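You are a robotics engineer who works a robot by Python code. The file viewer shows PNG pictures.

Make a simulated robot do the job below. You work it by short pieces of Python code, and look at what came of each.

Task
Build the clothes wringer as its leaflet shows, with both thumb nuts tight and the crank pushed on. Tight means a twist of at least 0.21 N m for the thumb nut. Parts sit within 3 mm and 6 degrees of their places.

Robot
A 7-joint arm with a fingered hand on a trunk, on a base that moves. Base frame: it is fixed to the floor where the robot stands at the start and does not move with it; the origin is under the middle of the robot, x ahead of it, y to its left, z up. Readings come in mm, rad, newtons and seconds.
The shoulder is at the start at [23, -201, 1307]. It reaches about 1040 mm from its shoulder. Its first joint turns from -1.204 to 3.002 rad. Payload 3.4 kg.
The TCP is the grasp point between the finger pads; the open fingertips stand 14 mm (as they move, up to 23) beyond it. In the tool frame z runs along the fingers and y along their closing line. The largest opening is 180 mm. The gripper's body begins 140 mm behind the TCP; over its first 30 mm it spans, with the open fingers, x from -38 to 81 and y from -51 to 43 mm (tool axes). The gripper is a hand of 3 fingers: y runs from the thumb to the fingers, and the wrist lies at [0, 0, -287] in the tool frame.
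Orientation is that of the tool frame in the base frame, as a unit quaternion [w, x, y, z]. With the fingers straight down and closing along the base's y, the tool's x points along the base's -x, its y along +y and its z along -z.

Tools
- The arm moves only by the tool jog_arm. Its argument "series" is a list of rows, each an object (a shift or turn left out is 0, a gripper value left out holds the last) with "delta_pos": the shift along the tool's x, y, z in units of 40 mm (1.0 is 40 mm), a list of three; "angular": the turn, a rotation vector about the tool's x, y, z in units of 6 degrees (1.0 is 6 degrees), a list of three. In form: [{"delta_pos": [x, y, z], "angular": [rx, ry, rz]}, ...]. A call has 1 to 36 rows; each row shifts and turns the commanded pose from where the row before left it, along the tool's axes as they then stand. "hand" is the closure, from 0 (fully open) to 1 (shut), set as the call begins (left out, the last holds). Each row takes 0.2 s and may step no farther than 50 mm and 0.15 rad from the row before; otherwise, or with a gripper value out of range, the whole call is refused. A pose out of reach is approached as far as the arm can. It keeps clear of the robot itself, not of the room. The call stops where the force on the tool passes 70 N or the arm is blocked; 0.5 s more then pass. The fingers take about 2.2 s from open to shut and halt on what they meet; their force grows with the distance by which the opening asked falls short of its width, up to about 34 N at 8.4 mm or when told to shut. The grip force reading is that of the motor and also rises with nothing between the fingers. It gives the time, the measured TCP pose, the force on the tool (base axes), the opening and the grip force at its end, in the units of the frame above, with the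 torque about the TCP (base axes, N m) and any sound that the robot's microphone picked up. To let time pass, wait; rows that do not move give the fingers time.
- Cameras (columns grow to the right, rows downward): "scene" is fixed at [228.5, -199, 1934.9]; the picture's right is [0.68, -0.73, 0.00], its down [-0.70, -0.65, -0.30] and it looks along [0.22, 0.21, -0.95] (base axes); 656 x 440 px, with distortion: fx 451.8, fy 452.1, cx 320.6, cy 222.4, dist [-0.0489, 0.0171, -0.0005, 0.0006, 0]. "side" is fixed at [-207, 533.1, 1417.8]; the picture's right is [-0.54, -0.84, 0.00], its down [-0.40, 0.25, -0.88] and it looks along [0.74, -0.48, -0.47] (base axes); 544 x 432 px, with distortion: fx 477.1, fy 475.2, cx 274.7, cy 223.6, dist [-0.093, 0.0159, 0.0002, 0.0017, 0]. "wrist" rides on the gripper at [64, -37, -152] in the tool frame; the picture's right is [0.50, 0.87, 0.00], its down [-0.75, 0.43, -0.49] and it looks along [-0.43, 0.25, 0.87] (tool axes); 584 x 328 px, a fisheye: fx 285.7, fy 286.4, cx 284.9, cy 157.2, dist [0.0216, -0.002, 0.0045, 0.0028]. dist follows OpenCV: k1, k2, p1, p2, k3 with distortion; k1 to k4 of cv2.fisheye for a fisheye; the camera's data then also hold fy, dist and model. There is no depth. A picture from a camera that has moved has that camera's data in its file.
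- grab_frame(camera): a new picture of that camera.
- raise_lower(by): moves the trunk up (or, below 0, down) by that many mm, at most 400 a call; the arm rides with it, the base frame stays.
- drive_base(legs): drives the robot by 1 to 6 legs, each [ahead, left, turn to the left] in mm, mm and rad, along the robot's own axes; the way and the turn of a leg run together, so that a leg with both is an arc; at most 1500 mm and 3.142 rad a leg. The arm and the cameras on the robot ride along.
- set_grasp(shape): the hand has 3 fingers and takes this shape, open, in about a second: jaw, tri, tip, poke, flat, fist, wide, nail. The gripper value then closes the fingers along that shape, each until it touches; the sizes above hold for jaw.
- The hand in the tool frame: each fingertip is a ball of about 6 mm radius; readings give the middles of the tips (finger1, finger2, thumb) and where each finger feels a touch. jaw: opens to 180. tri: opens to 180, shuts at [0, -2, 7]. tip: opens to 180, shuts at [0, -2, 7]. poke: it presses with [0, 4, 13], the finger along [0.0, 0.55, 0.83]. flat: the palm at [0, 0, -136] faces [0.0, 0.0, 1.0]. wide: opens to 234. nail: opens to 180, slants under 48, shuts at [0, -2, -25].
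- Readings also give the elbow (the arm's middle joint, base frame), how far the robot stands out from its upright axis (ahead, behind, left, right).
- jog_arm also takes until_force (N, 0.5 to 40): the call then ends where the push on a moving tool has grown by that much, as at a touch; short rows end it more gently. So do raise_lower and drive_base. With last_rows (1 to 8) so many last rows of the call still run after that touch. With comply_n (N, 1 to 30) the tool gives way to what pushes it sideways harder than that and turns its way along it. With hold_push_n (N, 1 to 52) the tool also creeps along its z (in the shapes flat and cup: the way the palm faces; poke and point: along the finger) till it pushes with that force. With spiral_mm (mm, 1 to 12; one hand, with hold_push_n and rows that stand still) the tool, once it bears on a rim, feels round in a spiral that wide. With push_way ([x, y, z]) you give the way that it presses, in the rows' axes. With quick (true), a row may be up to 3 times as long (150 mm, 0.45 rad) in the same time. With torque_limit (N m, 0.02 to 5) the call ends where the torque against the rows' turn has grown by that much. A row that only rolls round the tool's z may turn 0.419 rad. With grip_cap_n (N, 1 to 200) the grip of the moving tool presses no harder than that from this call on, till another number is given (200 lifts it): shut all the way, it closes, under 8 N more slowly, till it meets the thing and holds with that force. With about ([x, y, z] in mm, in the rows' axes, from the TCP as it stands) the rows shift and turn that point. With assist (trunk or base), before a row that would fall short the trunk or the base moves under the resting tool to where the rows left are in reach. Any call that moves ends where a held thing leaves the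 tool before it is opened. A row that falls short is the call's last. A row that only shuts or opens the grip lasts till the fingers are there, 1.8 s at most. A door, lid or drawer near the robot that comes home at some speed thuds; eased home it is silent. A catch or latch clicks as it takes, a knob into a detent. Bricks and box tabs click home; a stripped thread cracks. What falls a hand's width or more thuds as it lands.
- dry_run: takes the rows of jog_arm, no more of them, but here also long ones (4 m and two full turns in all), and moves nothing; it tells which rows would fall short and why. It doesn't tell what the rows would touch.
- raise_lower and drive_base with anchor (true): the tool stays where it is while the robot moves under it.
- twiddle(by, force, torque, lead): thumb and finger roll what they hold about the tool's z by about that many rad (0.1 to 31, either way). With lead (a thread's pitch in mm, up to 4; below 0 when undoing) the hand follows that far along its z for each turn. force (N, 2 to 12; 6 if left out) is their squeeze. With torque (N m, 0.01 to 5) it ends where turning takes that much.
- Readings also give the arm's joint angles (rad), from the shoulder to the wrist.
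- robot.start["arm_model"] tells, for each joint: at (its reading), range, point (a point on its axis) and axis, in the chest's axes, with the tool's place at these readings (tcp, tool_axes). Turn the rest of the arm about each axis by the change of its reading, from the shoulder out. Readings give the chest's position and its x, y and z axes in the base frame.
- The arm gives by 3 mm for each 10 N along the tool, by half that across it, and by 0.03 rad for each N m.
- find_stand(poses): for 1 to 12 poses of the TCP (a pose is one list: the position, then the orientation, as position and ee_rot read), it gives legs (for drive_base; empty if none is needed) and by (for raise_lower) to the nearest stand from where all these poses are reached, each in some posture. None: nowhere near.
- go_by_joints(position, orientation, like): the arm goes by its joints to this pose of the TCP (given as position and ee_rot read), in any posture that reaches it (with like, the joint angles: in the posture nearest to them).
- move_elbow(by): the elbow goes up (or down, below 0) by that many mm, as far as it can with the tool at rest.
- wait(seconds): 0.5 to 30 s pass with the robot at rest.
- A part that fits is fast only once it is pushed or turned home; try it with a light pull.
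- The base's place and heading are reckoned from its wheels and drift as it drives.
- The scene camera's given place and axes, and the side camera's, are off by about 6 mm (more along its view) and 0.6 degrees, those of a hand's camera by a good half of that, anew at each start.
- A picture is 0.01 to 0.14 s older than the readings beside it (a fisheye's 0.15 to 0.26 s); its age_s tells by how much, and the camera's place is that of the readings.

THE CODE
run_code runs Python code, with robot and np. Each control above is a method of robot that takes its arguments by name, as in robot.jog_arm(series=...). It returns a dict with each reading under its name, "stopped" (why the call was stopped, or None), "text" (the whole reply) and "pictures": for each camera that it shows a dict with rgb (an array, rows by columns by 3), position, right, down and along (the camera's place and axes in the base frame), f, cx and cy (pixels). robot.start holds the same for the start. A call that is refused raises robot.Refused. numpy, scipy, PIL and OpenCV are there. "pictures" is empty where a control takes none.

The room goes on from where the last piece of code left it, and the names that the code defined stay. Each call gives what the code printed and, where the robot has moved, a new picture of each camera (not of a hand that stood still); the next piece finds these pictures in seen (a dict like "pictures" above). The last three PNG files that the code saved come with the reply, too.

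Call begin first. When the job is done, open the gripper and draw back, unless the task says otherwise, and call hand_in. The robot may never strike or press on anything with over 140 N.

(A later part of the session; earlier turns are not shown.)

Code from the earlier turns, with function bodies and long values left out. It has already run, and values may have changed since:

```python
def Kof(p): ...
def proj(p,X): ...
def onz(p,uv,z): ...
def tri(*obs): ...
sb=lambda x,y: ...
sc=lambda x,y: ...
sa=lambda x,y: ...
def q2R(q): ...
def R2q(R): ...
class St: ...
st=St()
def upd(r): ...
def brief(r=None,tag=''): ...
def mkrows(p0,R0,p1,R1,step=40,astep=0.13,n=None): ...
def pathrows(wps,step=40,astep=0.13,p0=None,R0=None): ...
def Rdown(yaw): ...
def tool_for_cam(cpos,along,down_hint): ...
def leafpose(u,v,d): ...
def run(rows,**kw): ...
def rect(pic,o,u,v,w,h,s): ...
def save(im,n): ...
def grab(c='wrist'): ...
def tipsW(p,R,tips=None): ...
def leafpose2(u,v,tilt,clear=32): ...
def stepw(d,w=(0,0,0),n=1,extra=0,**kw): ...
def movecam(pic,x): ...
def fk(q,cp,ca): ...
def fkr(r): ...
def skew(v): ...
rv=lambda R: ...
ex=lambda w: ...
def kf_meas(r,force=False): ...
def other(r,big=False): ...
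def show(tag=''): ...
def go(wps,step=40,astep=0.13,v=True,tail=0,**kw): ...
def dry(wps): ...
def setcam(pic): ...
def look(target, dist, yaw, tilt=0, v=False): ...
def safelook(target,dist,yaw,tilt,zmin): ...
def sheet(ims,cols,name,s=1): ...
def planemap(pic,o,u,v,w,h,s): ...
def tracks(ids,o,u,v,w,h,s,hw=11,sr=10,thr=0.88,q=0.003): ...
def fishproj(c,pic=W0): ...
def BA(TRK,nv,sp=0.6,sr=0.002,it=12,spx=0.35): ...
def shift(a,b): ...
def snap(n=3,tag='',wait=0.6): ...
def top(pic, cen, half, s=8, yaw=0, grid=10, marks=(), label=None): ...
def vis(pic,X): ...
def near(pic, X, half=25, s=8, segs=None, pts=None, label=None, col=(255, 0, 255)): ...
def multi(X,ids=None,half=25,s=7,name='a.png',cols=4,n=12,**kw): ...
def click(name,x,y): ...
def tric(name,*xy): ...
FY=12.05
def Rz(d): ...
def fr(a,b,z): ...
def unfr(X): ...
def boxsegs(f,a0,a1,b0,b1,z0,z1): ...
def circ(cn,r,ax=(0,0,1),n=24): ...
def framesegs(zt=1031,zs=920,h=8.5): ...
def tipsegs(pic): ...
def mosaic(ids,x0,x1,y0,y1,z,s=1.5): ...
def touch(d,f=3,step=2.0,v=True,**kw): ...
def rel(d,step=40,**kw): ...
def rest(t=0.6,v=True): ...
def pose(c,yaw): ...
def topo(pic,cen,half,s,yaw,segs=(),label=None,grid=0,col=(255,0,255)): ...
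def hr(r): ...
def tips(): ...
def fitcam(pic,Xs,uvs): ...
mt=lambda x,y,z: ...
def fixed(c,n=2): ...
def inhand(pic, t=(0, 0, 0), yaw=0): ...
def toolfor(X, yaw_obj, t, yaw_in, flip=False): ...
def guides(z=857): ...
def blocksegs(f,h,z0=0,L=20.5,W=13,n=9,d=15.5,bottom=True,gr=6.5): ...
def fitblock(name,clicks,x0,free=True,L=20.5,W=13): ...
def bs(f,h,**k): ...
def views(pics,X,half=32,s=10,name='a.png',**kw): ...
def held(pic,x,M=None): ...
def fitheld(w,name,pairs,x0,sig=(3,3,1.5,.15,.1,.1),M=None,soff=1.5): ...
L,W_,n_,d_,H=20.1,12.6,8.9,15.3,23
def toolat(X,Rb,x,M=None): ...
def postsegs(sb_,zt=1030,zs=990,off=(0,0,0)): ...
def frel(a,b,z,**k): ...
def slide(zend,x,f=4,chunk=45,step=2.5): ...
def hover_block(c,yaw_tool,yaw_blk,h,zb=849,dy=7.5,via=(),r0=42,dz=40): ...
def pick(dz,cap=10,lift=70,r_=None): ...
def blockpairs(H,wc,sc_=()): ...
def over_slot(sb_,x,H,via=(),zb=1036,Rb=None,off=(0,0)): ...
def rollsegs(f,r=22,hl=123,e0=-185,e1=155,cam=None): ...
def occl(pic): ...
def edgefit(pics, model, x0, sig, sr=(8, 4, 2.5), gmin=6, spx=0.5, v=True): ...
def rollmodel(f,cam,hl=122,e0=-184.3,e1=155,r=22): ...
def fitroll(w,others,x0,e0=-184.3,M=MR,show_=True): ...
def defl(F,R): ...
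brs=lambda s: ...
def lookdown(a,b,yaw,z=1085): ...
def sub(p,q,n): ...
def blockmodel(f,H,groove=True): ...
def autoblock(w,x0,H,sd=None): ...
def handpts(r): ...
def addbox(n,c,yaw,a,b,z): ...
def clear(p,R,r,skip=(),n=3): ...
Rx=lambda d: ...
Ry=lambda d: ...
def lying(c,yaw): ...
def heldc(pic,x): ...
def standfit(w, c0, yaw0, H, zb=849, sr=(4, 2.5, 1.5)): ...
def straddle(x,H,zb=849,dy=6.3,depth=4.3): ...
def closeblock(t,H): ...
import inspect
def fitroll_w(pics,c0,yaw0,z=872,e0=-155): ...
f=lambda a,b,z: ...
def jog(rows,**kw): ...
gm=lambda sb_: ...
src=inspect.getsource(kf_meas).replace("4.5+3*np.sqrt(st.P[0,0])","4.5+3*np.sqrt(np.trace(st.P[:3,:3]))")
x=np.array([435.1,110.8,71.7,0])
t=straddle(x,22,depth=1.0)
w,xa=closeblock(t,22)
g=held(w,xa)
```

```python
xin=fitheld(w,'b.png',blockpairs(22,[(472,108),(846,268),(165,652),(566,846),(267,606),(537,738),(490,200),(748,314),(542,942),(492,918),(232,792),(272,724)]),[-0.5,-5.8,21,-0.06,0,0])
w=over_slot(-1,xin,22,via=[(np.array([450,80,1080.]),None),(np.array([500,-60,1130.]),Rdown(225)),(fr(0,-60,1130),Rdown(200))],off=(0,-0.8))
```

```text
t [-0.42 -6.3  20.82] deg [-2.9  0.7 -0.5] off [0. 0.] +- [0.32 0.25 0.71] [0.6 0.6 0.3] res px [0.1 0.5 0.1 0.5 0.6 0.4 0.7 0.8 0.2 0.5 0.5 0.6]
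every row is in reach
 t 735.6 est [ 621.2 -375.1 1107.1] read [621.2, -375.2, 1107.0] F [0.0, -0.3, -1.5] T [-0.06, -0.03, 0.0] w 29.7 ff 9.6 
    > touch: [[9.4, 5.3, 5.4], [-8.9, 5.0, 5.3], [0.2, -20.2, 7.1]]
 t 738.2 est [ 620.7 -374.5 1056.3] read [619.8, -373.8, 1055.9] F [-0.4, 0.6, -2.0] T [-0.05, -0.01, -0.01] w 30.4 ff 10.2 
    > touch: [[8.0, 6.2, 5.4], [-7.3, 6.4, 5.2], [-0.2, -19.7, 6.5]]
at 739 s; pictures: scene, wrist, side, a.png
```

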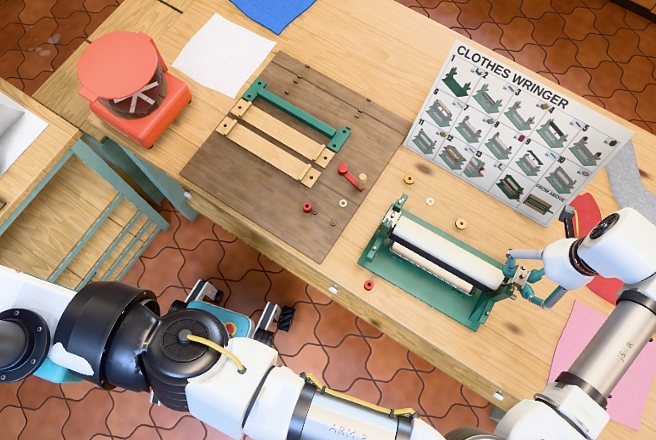

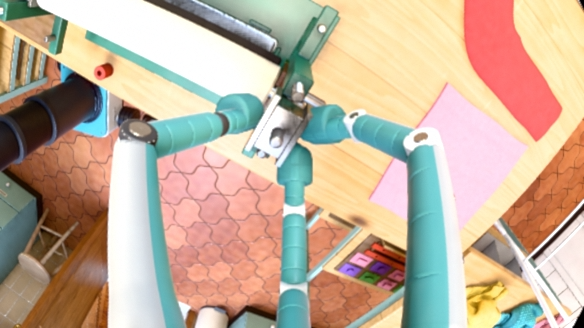

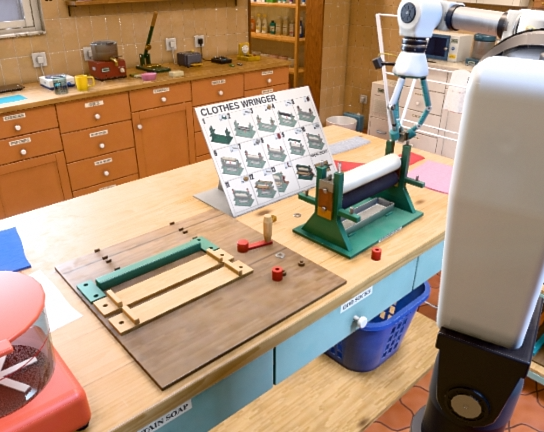

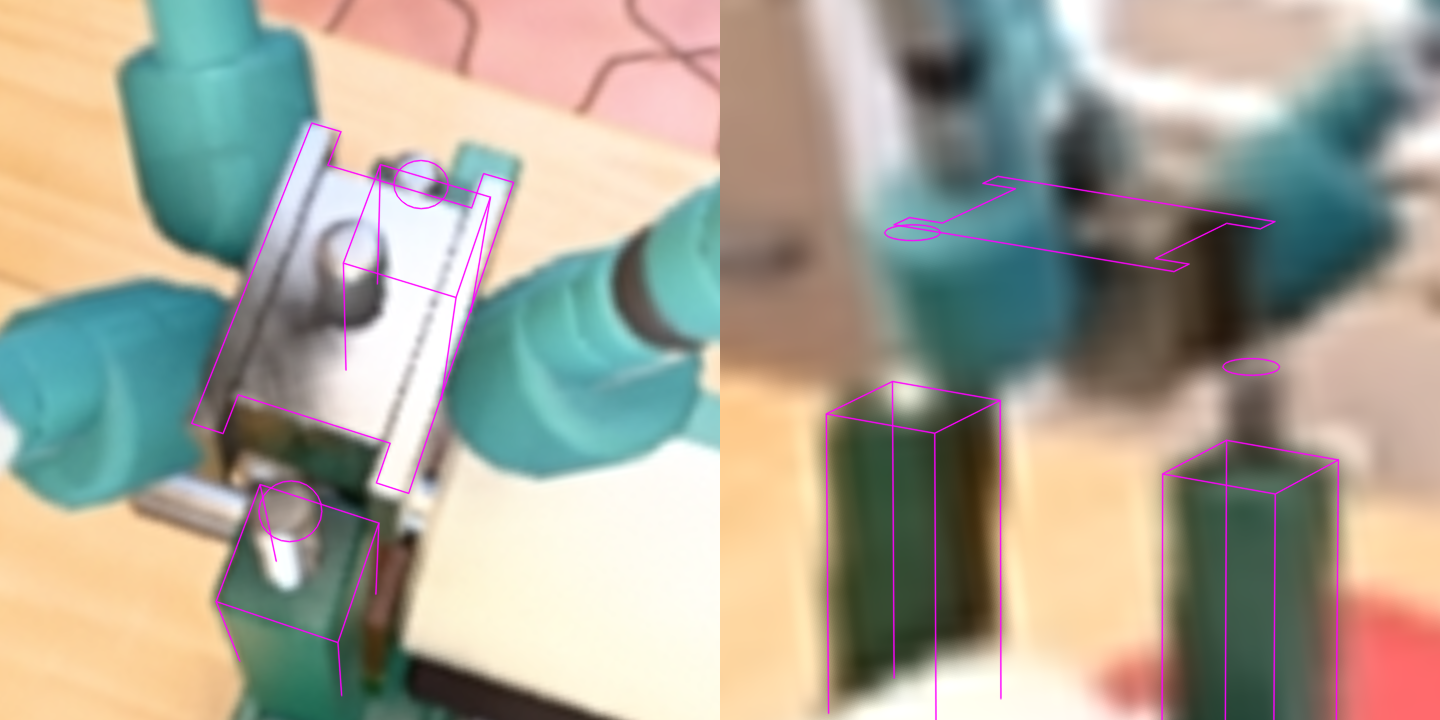

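```python
frel(-0.2,0.8,0,v=False)
r=touch([0,0,-14],3.2,1.0);print(unfr(st.pe+st.Re@xin[:3]))
if not r['stopped']: r=slide(998,xin,f=3.5,step=1.2)
w=snap(3);g=held(w,xin)
views([w,fixed('side',3)],fr(0,-138,1015),half=45,s=8,segs=bs(g,22)[:1]+postsegs(-1))
```

```text
touch t 742.3 est [ 620.5 -373.7 1041.9] read [621.0, -373.6, 1040.8] F [-0.6, -0.2, -2.2] T [-0.01, 0.04, -0.04] w 29.7 ff 9.9 
    > touch: [[8.6, 6.7, 4.7], [-7.6, 5.6, 4.8], [-0.3, -18.7, 7.7]]
[  -0.357 -137.62  1021.445]
 t 746.6 est [ 620.6 -373.9 1018.7] read [621.0, -374.6, 1019.3] F [-1.5, -0.2, 0.0] T [0.04, 0.02, 0.08] w 29.6 ff 10.1 
    > touch: [[8.0, 5.8, 4.1], [-7.4, 5.7, 4.9], [0.0, -19.2, 7.4]]
   part at [  -0.3 -137.8  998.2]
at 747 s; pictures: scene, wrist, side, a.png
```

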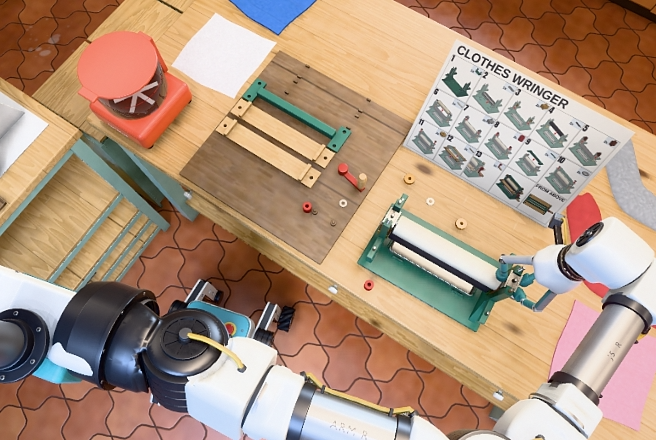

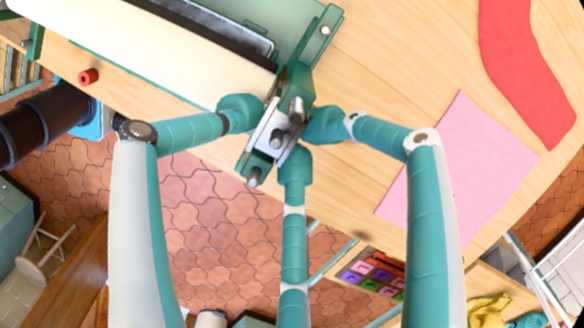

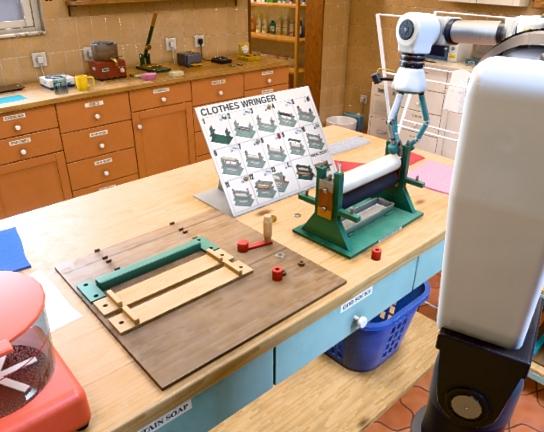

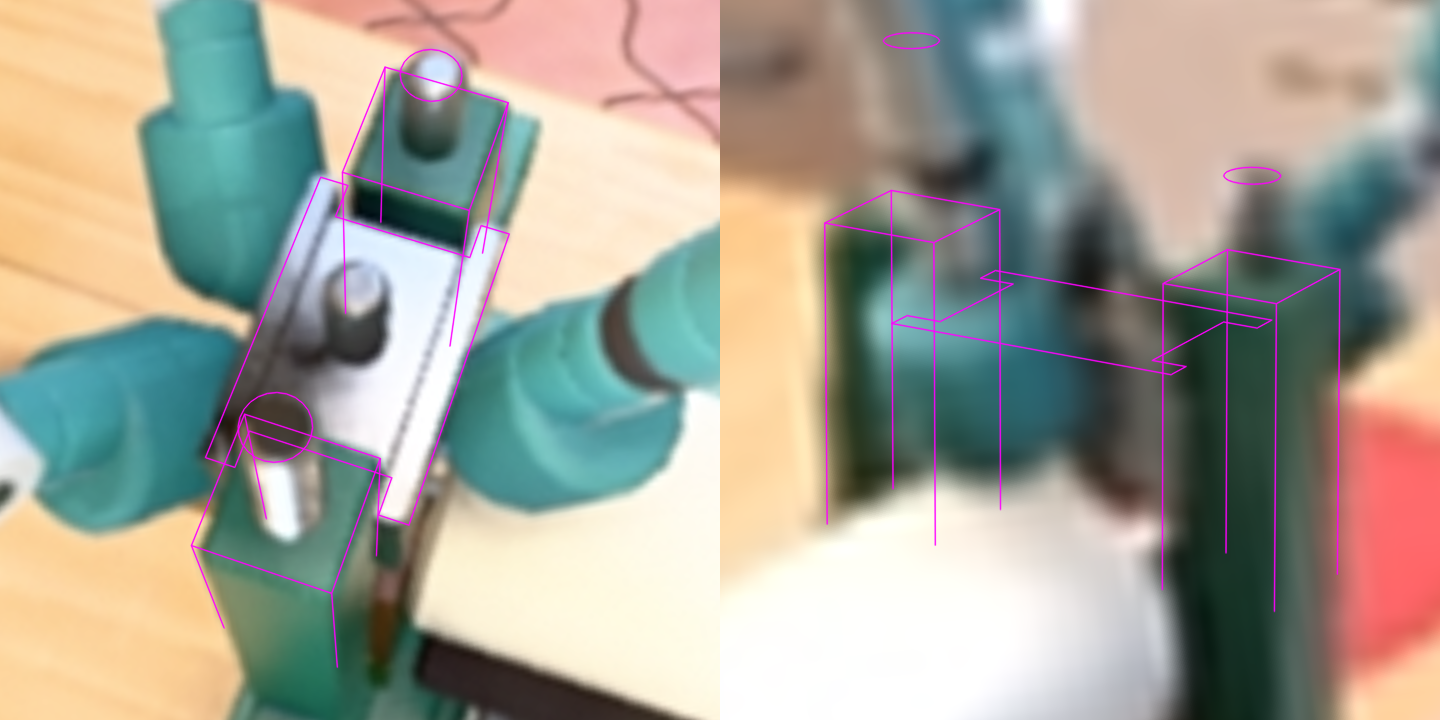

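```python
jog([{}],hand=hr(27));show()
rel([0,0,8],step=4,v=False);jog([{}],hand=hr(36))
rel([0,0,45],step=10,until_force=5,v=False);rel([0,0,30],step=20)
w=snap(3)
views([w,fixed('side',3),fixed('scene',3)],fr(0,-138,1000),half=40,s=7,segs=bs(gm(-1),22)[:1]+[circ(gm(-1)(0,0,36),2.6)])
```

```text
t 748.4 est [ 620.7 -374.2 1018.4] read [621.2, -375.4, 1017.2] F [-0.8, -0.2, -0.5] T [0.02, 0.01, 0.0] w 42.0 ff 0.0 
 t 753.4 est [ 620.7 -374.5 1101.2] read [620.8, -374.7, 1100.6] F [-0.5, -1.2, -0.4] T [0.01, 0.02, 0.01] w 59.9 ff 0.1
at 754 s; pictures: scene, wrist, side, a.png
```

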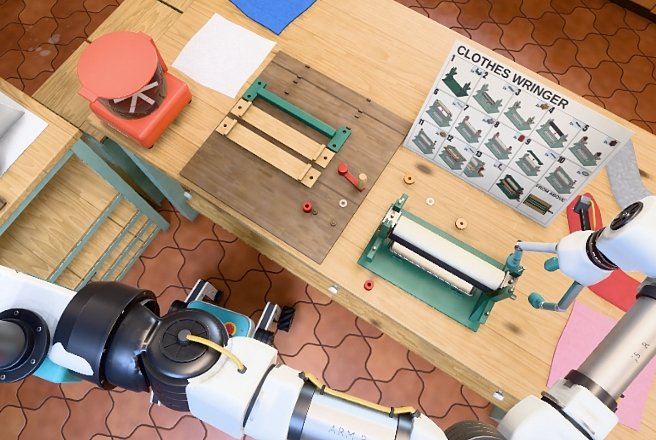

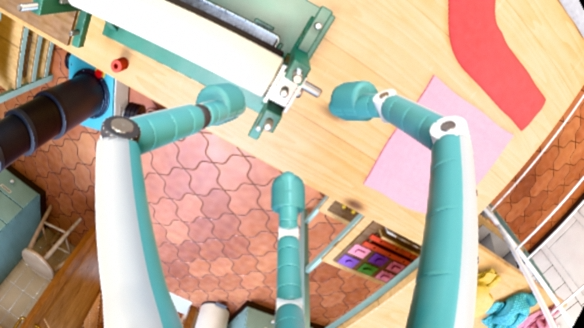

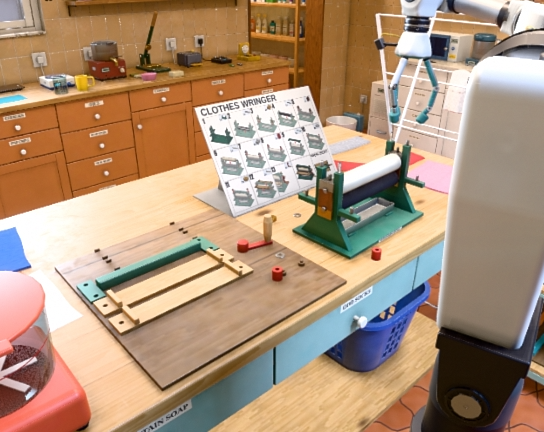

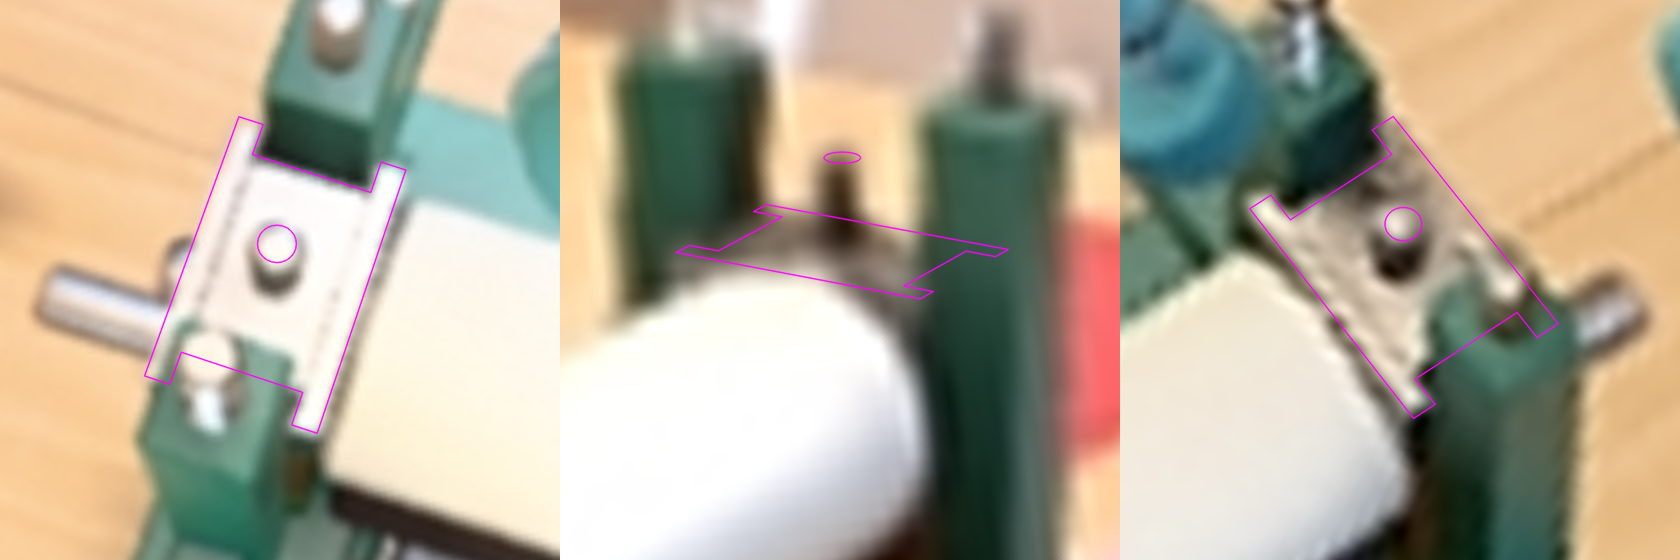

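```python
def cylmodel(f,cam,r,H,rh=None,sides=True,n=24,bottom=True):
    o=f(0,0,0);ax=f(0,0,1)-o;d=cam-o;d=d-ax*(ax@d);D=np.linalg.norm(d);d/=D;e=np.cross(ax,d)
    S=[circ(f(0,0,H),r,ax,n)]
    if rh: S.append(circ(f(0,0,H),rh,ax,12))
    if D>r*1.5:
        al=np.arccos(r/D)
        if sides:
            for s in(-1,1): S.append([o+r*(d*np.cos(al)+s*e*np.sin(al))+ax*z for z in np.linspace(0.15*H,0.85*H,5)])
        if bottom: S.append([o+r*(d*np.cos(u)+e*np.sin(u)) for u in np.linspace(-al*.85,al*.85,9)])
    return S
def fitcyl(pics,c0,zb,r,H,rh,sig=(3,3,1,1,.7),sr=(5,3,2),half=25,s=12,name='a.png',gmin=3,sz=1e-3,**k):
    m=lambda x,p:cylmodel(pose([x[0],x[1],zb+x[5]],0),p['position'],x[2],x[3],x[4] if rh else None,**k)
    x=edgefit(pics,m,[c0[0],c0[1],r,H,rh or 1,0],list(sig)+[sz],sr=sr,gmin=gmin,spx=0.3)
    print('cyl x y r H rh dz',x.round(2))
    sheet([near(p,[x[0],x[1],zb+x[3]/2],half,s,segs=m(x,p)) for p in pics],len(pics),name);return x
c=np.array([485,88,0.])
go([(fr(0,-60,1130),Rdown(200)),(np.array([500,-20,1130.]),Rdown(192)),(c+[30,0,1000],Rdown(192)),(c+[30,0,915],Rdown(192))],hand=hr(28));w1=snap(3)
go([(c+[0,0,900],Rdown(192))],step=15);w2=snap(3)
xs=fitcyl([w1,w2],c,849,10,24,4.5)
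```

```text
t 758.3 est [515.4  87.9 915.3] read [515.7, 87.9, 915.5] F [0.4, 0.4, 0.1] T [-0.02, 0.0, -0.01] w 43.8 ff 0.1 
 t 760.2 est [485.2  87.8 899.9] read [485.5, 87.5, 899.8] F [-0.1, 0.0, -0.9] T [0.0, -0.02, -0.01] w 43.8 ff 0.1 
n [48, 52] med px 0.26
cyl x y r H rh dz [485.73  87.47  10.95  23.8    4.54   0.  ]
at 761 s; pictures: scene, wrist, side, a.png
```

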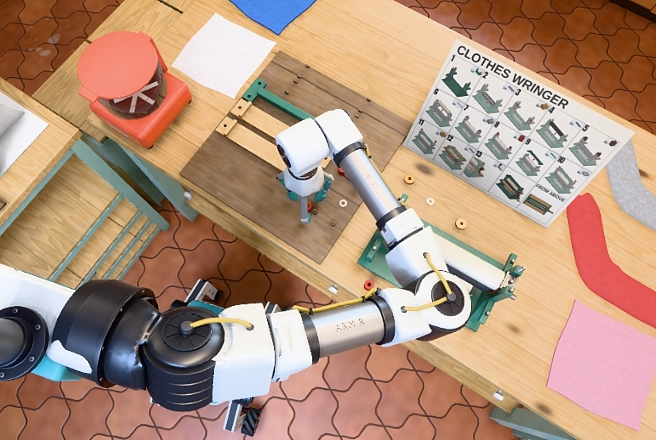

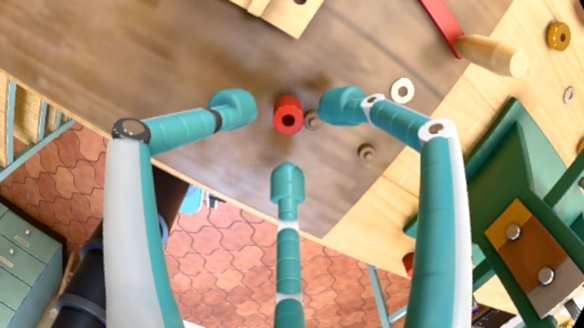

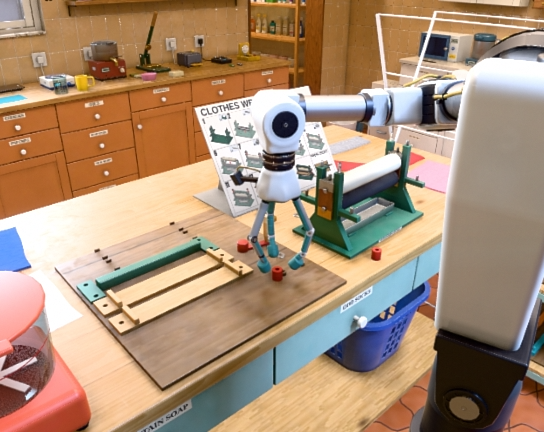

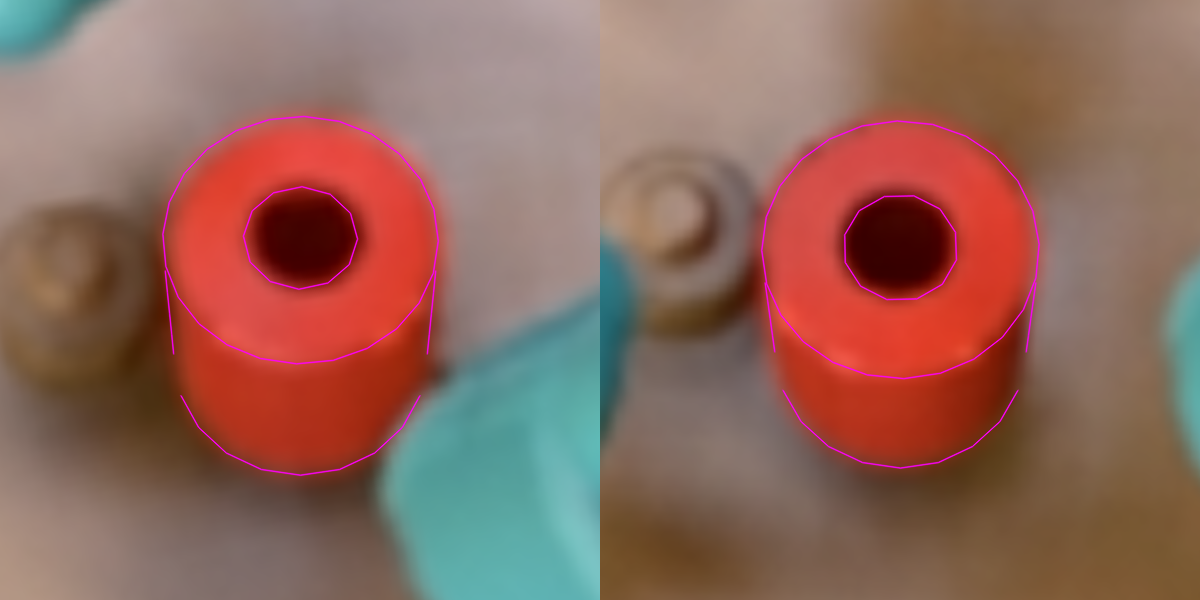

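```python
def fitcylheld(w,x0,r,H,rh,sig=(2,2,1.0,.05,.05,1e-4),sr=(4,2.5,1.5),gmin=3,**k):
    x=edgefit([w],lambda x,p:cylmodel(held(w,x),p['position'],r,H,rh,**k),x0,sig,sr=sr,gmin=gmin,spx=0.3)
    print('t',x[:3].round(2),'deg',np.degrees(x[3:]).round(1));return x
go([(np.array([485.7,87.5,875.5]),Rdown(192))],step=5,until_force=3)
jog([{}],hand=hr(19),grip_cap_n=8);w=snap(3)
x=fitcyl([w1,w2,w],xs,849,11,24,4.5)
t=st.Re.T@(np.array([x[0],x[1],849])-st.pe);print(t)
```

```text
t 762.4 est [485.5  87.7 875.3] read [485.2, 88.2, 874.9] F [-0.1, -1.3, 0.6] T [-0.01, 0.0, 0.03] w 43.8 ff 0.0 
n [48, 52, 43] med px 0.25
cyl x y r H rh dz [485.71  87.83  11.    23.65   4.63   0.  ]
[ 0.187 -0.089 26.324]
at 764 s; pictures: scene, wrist, side, a.png
```

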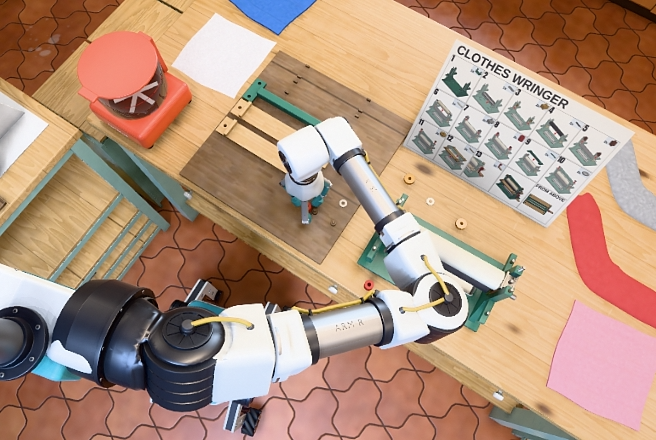

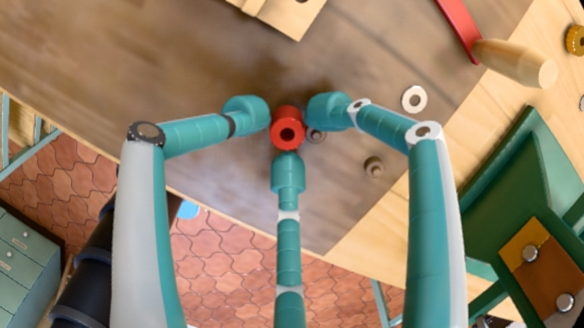

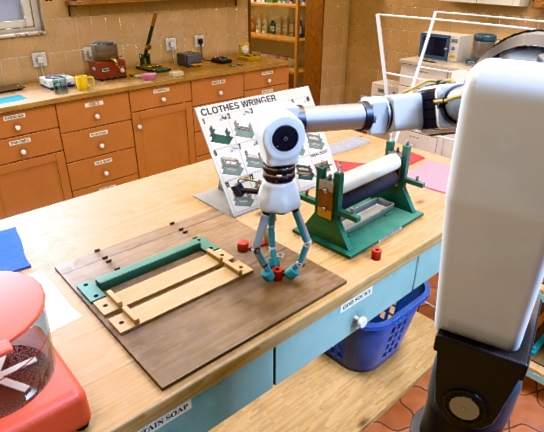

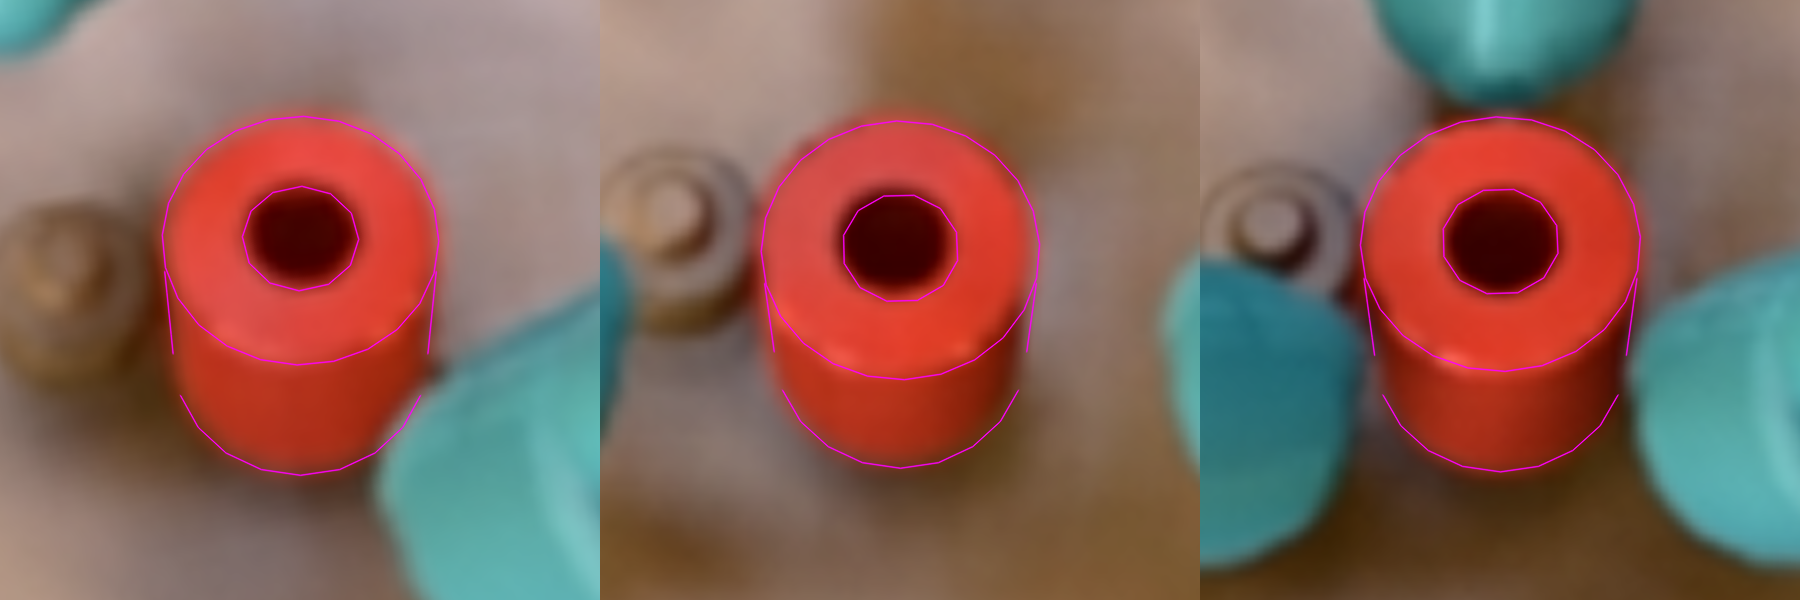

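```python
jog([{}],hand=1,grip_cap_n=8);rest(v=False);tips()
rel([0,0,10],step=4,v=False);rel([0,0,50],step=20,v=False);tips()
w=snap(3);xin=fitcylheld(w,[0,0,26,0,0,0],11,24,4.6);g=held(w,xin)
sd=fixed('side',3)
sheet([near(p,g(0,0,12),25,12,segs=cylmodel(g,p['position'],11,24,4.6)) for p in(w,sd)],2,'a.png')
```

```text
tips [[13.7, 8.5, 6.7], [-12.6, 6.1, 6.4], [0.9, -13.8, 7.2]] touch [[10.1, 6.1, 6.7], [-8.2, 5.7, 6.7], [1.0, -9.7, 7.0]] w 16.4 ff 5.0
   tips [[12.5, 7.5, 7.0], [-12.4, 6.6, 7.2], [-0.9, -12.6, 6.0]] touch [[10.1, 6.5, 7.0], [-8.7, 5.9, 7.1], [0.3, -8.9, 6.4]] w 16.6 ff 7.8
n [27] med px 0.01
t [-0.05  1.79 25.99] deg [ 0.9 -1.1  0. ]
at 769 s; pictures: scene, wrist, side, a.png
```

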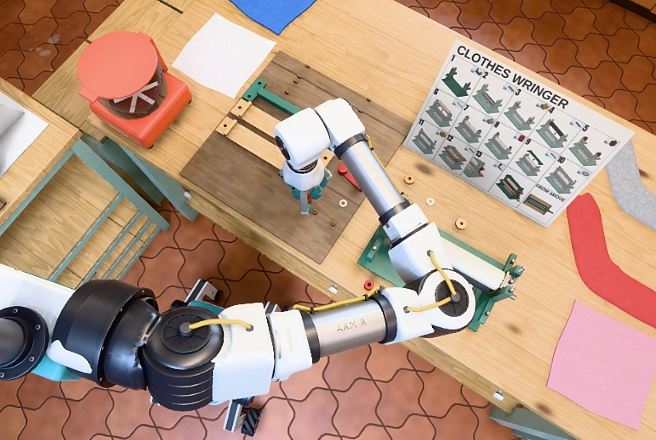

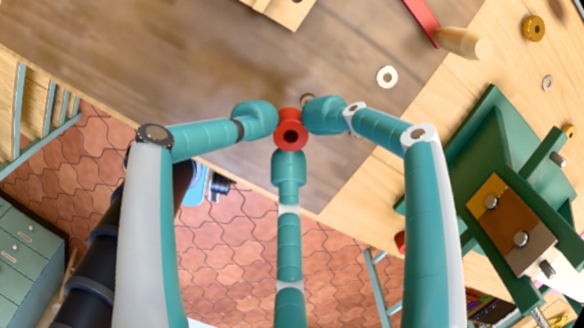

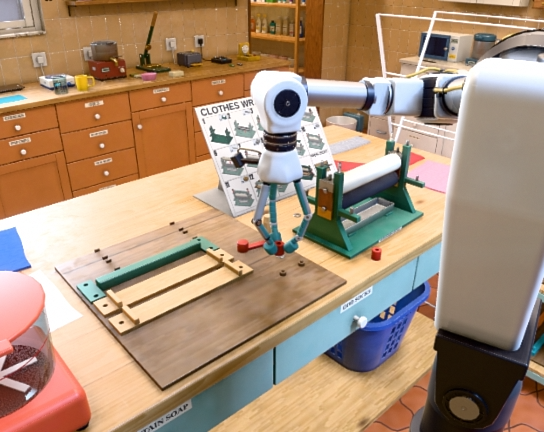

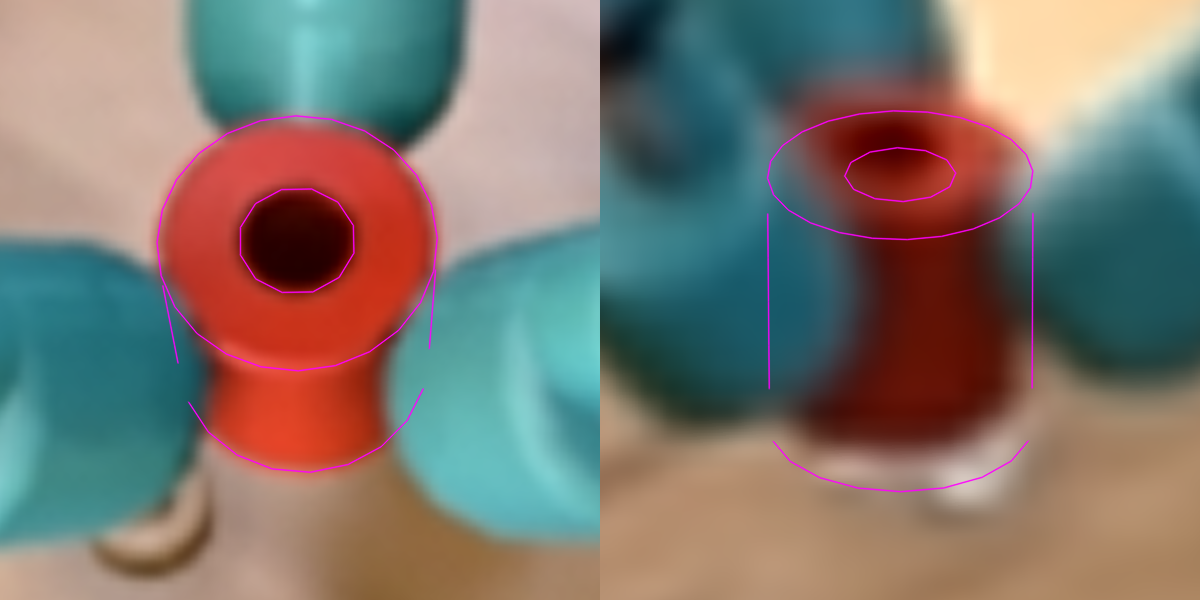

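```python
def greymodel(f,cam):
    H=22;E=[((-L,-W_,H),(L,-W_,H),10),((-L,W_,H),(L,W_,H),10),((-d_,-7,H),(-d_,7,H),6)]
    return [sub(f(*p),f(*q),n) for p,q,n in E]
p,R=toolat(fr(0,137.5,1075),Rz(FY),xin*[1,1,1,0,0,0])
go([(np.array([500,40,1100.]),None),(p+[0,0,15],R),(p,R)]);w=snap(3)
gg=gm(1)
views([w],fr(0,138,1012),half=30,s=16,segs=bs(gg,22)[:1]+[circ(gg(0,0,22),3.9),circ(gg(0,0,34),3.9)]+postsegs(1))
```

```text
t 771.4 est [ 561.1  -96.4 1100.3] read [561.4, -96.9, 1099.5] F [0.1, -0.4, -0.1] T [-0.01, 0.03, 0.02] w 16.6 ff 8.0 
    > touch: [[9.3, 6.2, 7.0], [-7.7, 5.9, 6.8], [0.8, -9.5, 6.5]]
at 772 s; pictures: scene, wrist, side, a.png
```

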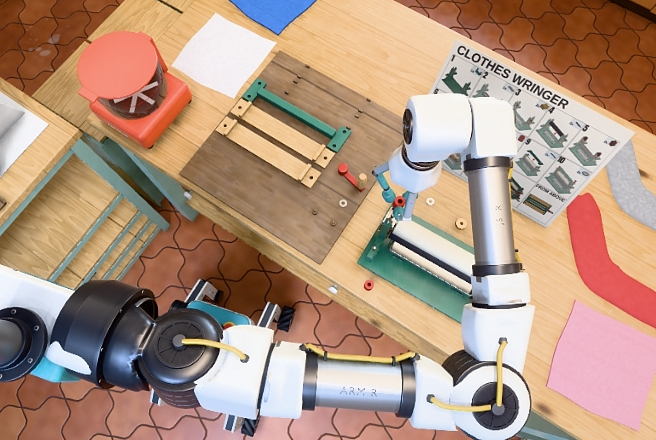

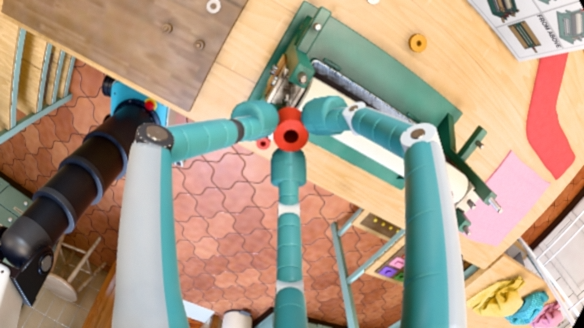

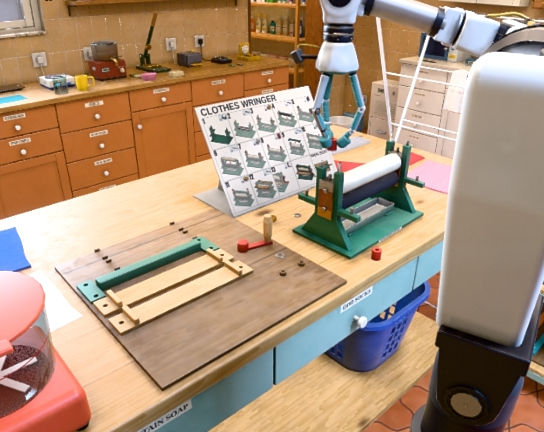

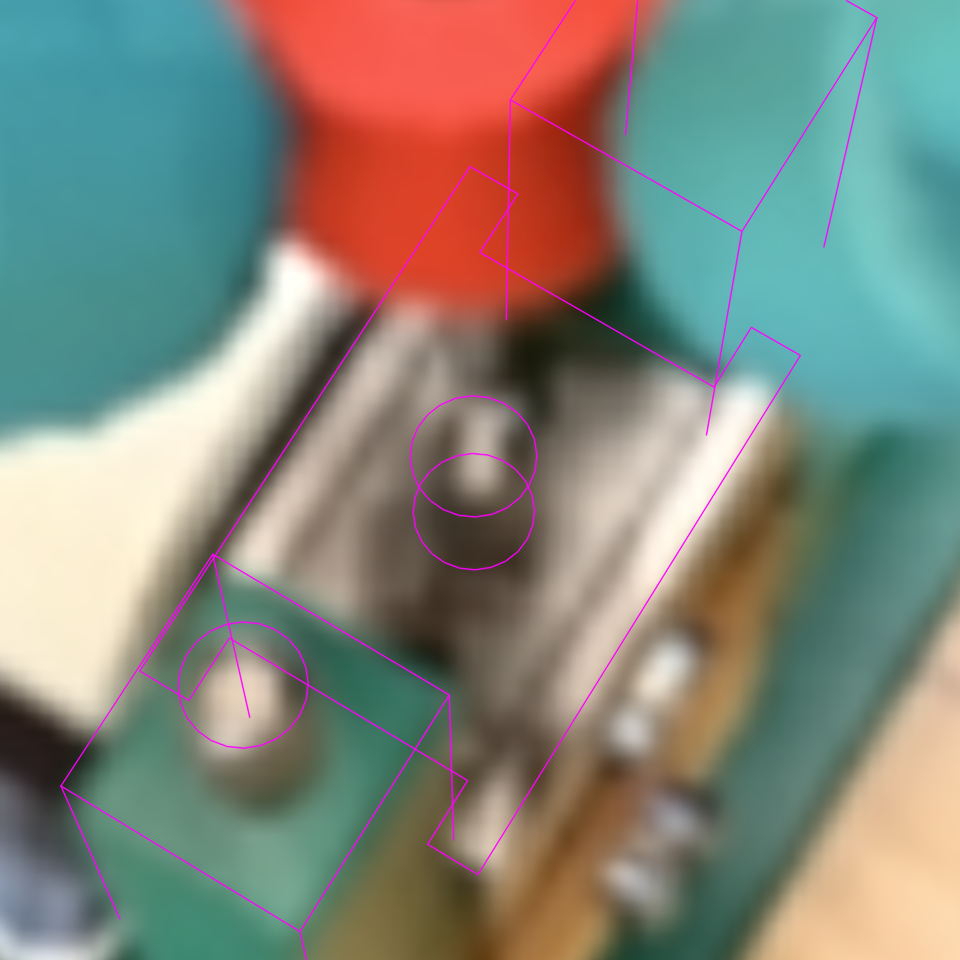

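```python
p,R=toolat(fr(0,137.6,1023),Rz(FY),xin*[1,1,1,0,0,0])
go([(p+[0,0,15],R)],step=15,v=False);go([(p,R)],step=5,until_force=3)
print(unfr(st.pe+st.Re@xin[:3]))
r=touch([0,0,-14],2.5,0.6);print(unfr(st.pe+st.Re@xin[:3]))
w=snap(3);x2=fitcylheld(w,xin,11,24,4.6);g=held(w,x2)
sd=fixed('side',3)
sheet([near(p,fr(0,138,1022),32,11,segs=cylmodel(g,p['position'],11,24,4.6)) for p in(w,sd)],2,'a.png')
```

```text
t 774.4 est [ 560.6  -96.  1049. ] read [559.6, -96.8, 1049.0] F [-0.2, -0.4, 0.4] T [0.03, 0.02, 0.0] w 17.2 ff 8.0 
    > touch: [[9.9, 7.3, 6.9], [-8.5, 6.7, 6.9], [1.3, -9.4, 6.7]]
[  -0.398  137.4   1022.998]
touch t 778.6 est [ 560.3  -96.2 1040.2] read [560.1, -96.4, 1040.2] F [0.9, 0.0, -0.3] T [-0.01, 0.03, 0.02] w 16.8 ff 8.0 STOP:stopped in row 19: the force on the tool changed by as much as was asked; the commanded pose now lies on the row's line, as far along as the tool got
    > touch: [[9.9, 5.9, 6.4], [-8.1, 6.3, 6.9], [0.9, -10.1, 7.4]]
[  -0.698  137.229 1014.211]
n [24] med px 0.04
t [-0.15  1.36 25.61] deg [ 0.3 -1.6 -0. ]
at 779 s; pictures: scene, wrist, side, a.png
```

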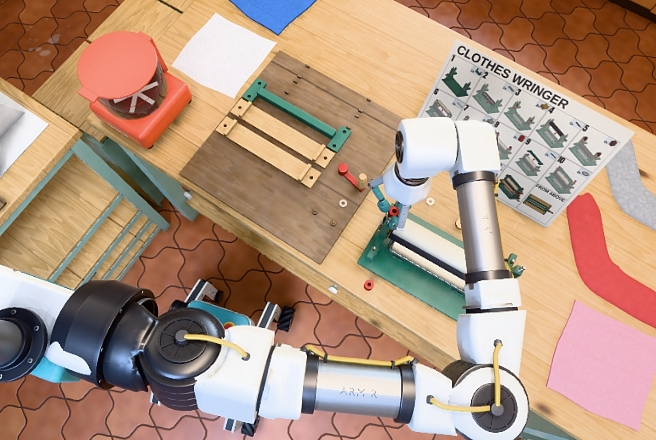

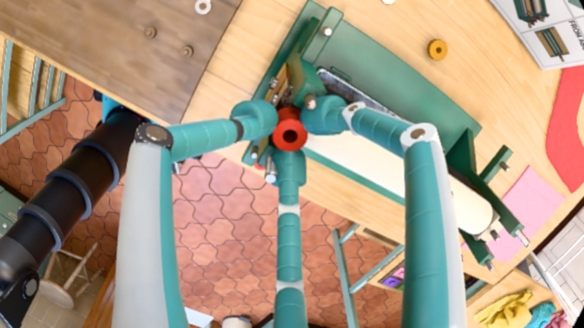

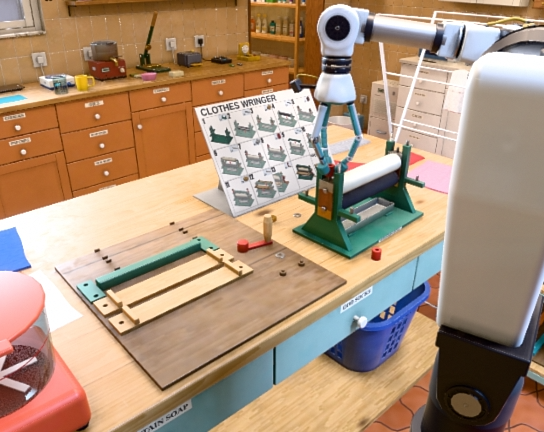

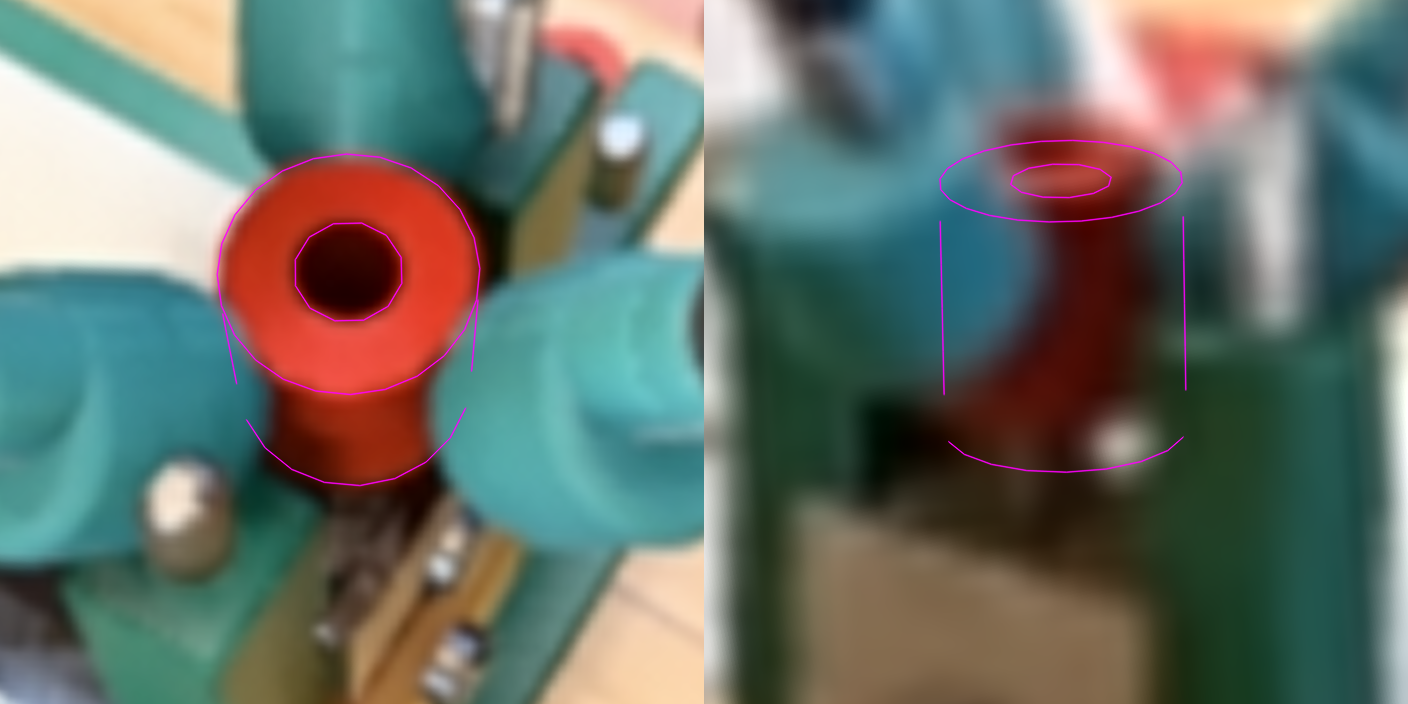

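```python
jog([{}],hand=hr(18.5));show()
rel([0,0,20],step=5,v=False);rel([0,0,40],step=20,hand=hr(30))
w=snap(3);g=pose(fr(0,137.6,1004),0)
sheet([near(p,fr(0,138,1018),32,9,segs=cylmodel(g,p['position'],11,24,4.6)) for p in(w,fixed('side',3),fixed('scene',3))],3,'a.png')
```

```text
t 780.7 est [ 560.4  -96.  1040.6] read [560.3, -95.4, 1041.4] F [-0.6, 1.3, 2.6] T [-0.03, 0.0, -0.04] w 23.9 ff 0.1 
    > touch: [[17.0, 6.9, 12.8], [-16.3, 5.6, 11.5], -]
 t 782.9 est [ 559.6  -95.9 1100.4] read [558.6, -95.8, 1100.2] F [0.1, 0.5, -0.5] T [0.05, 0.0, 0.0] w 47.7 ff 0.0
at 783 s; pictures: scene, wrist, side, a.png
```

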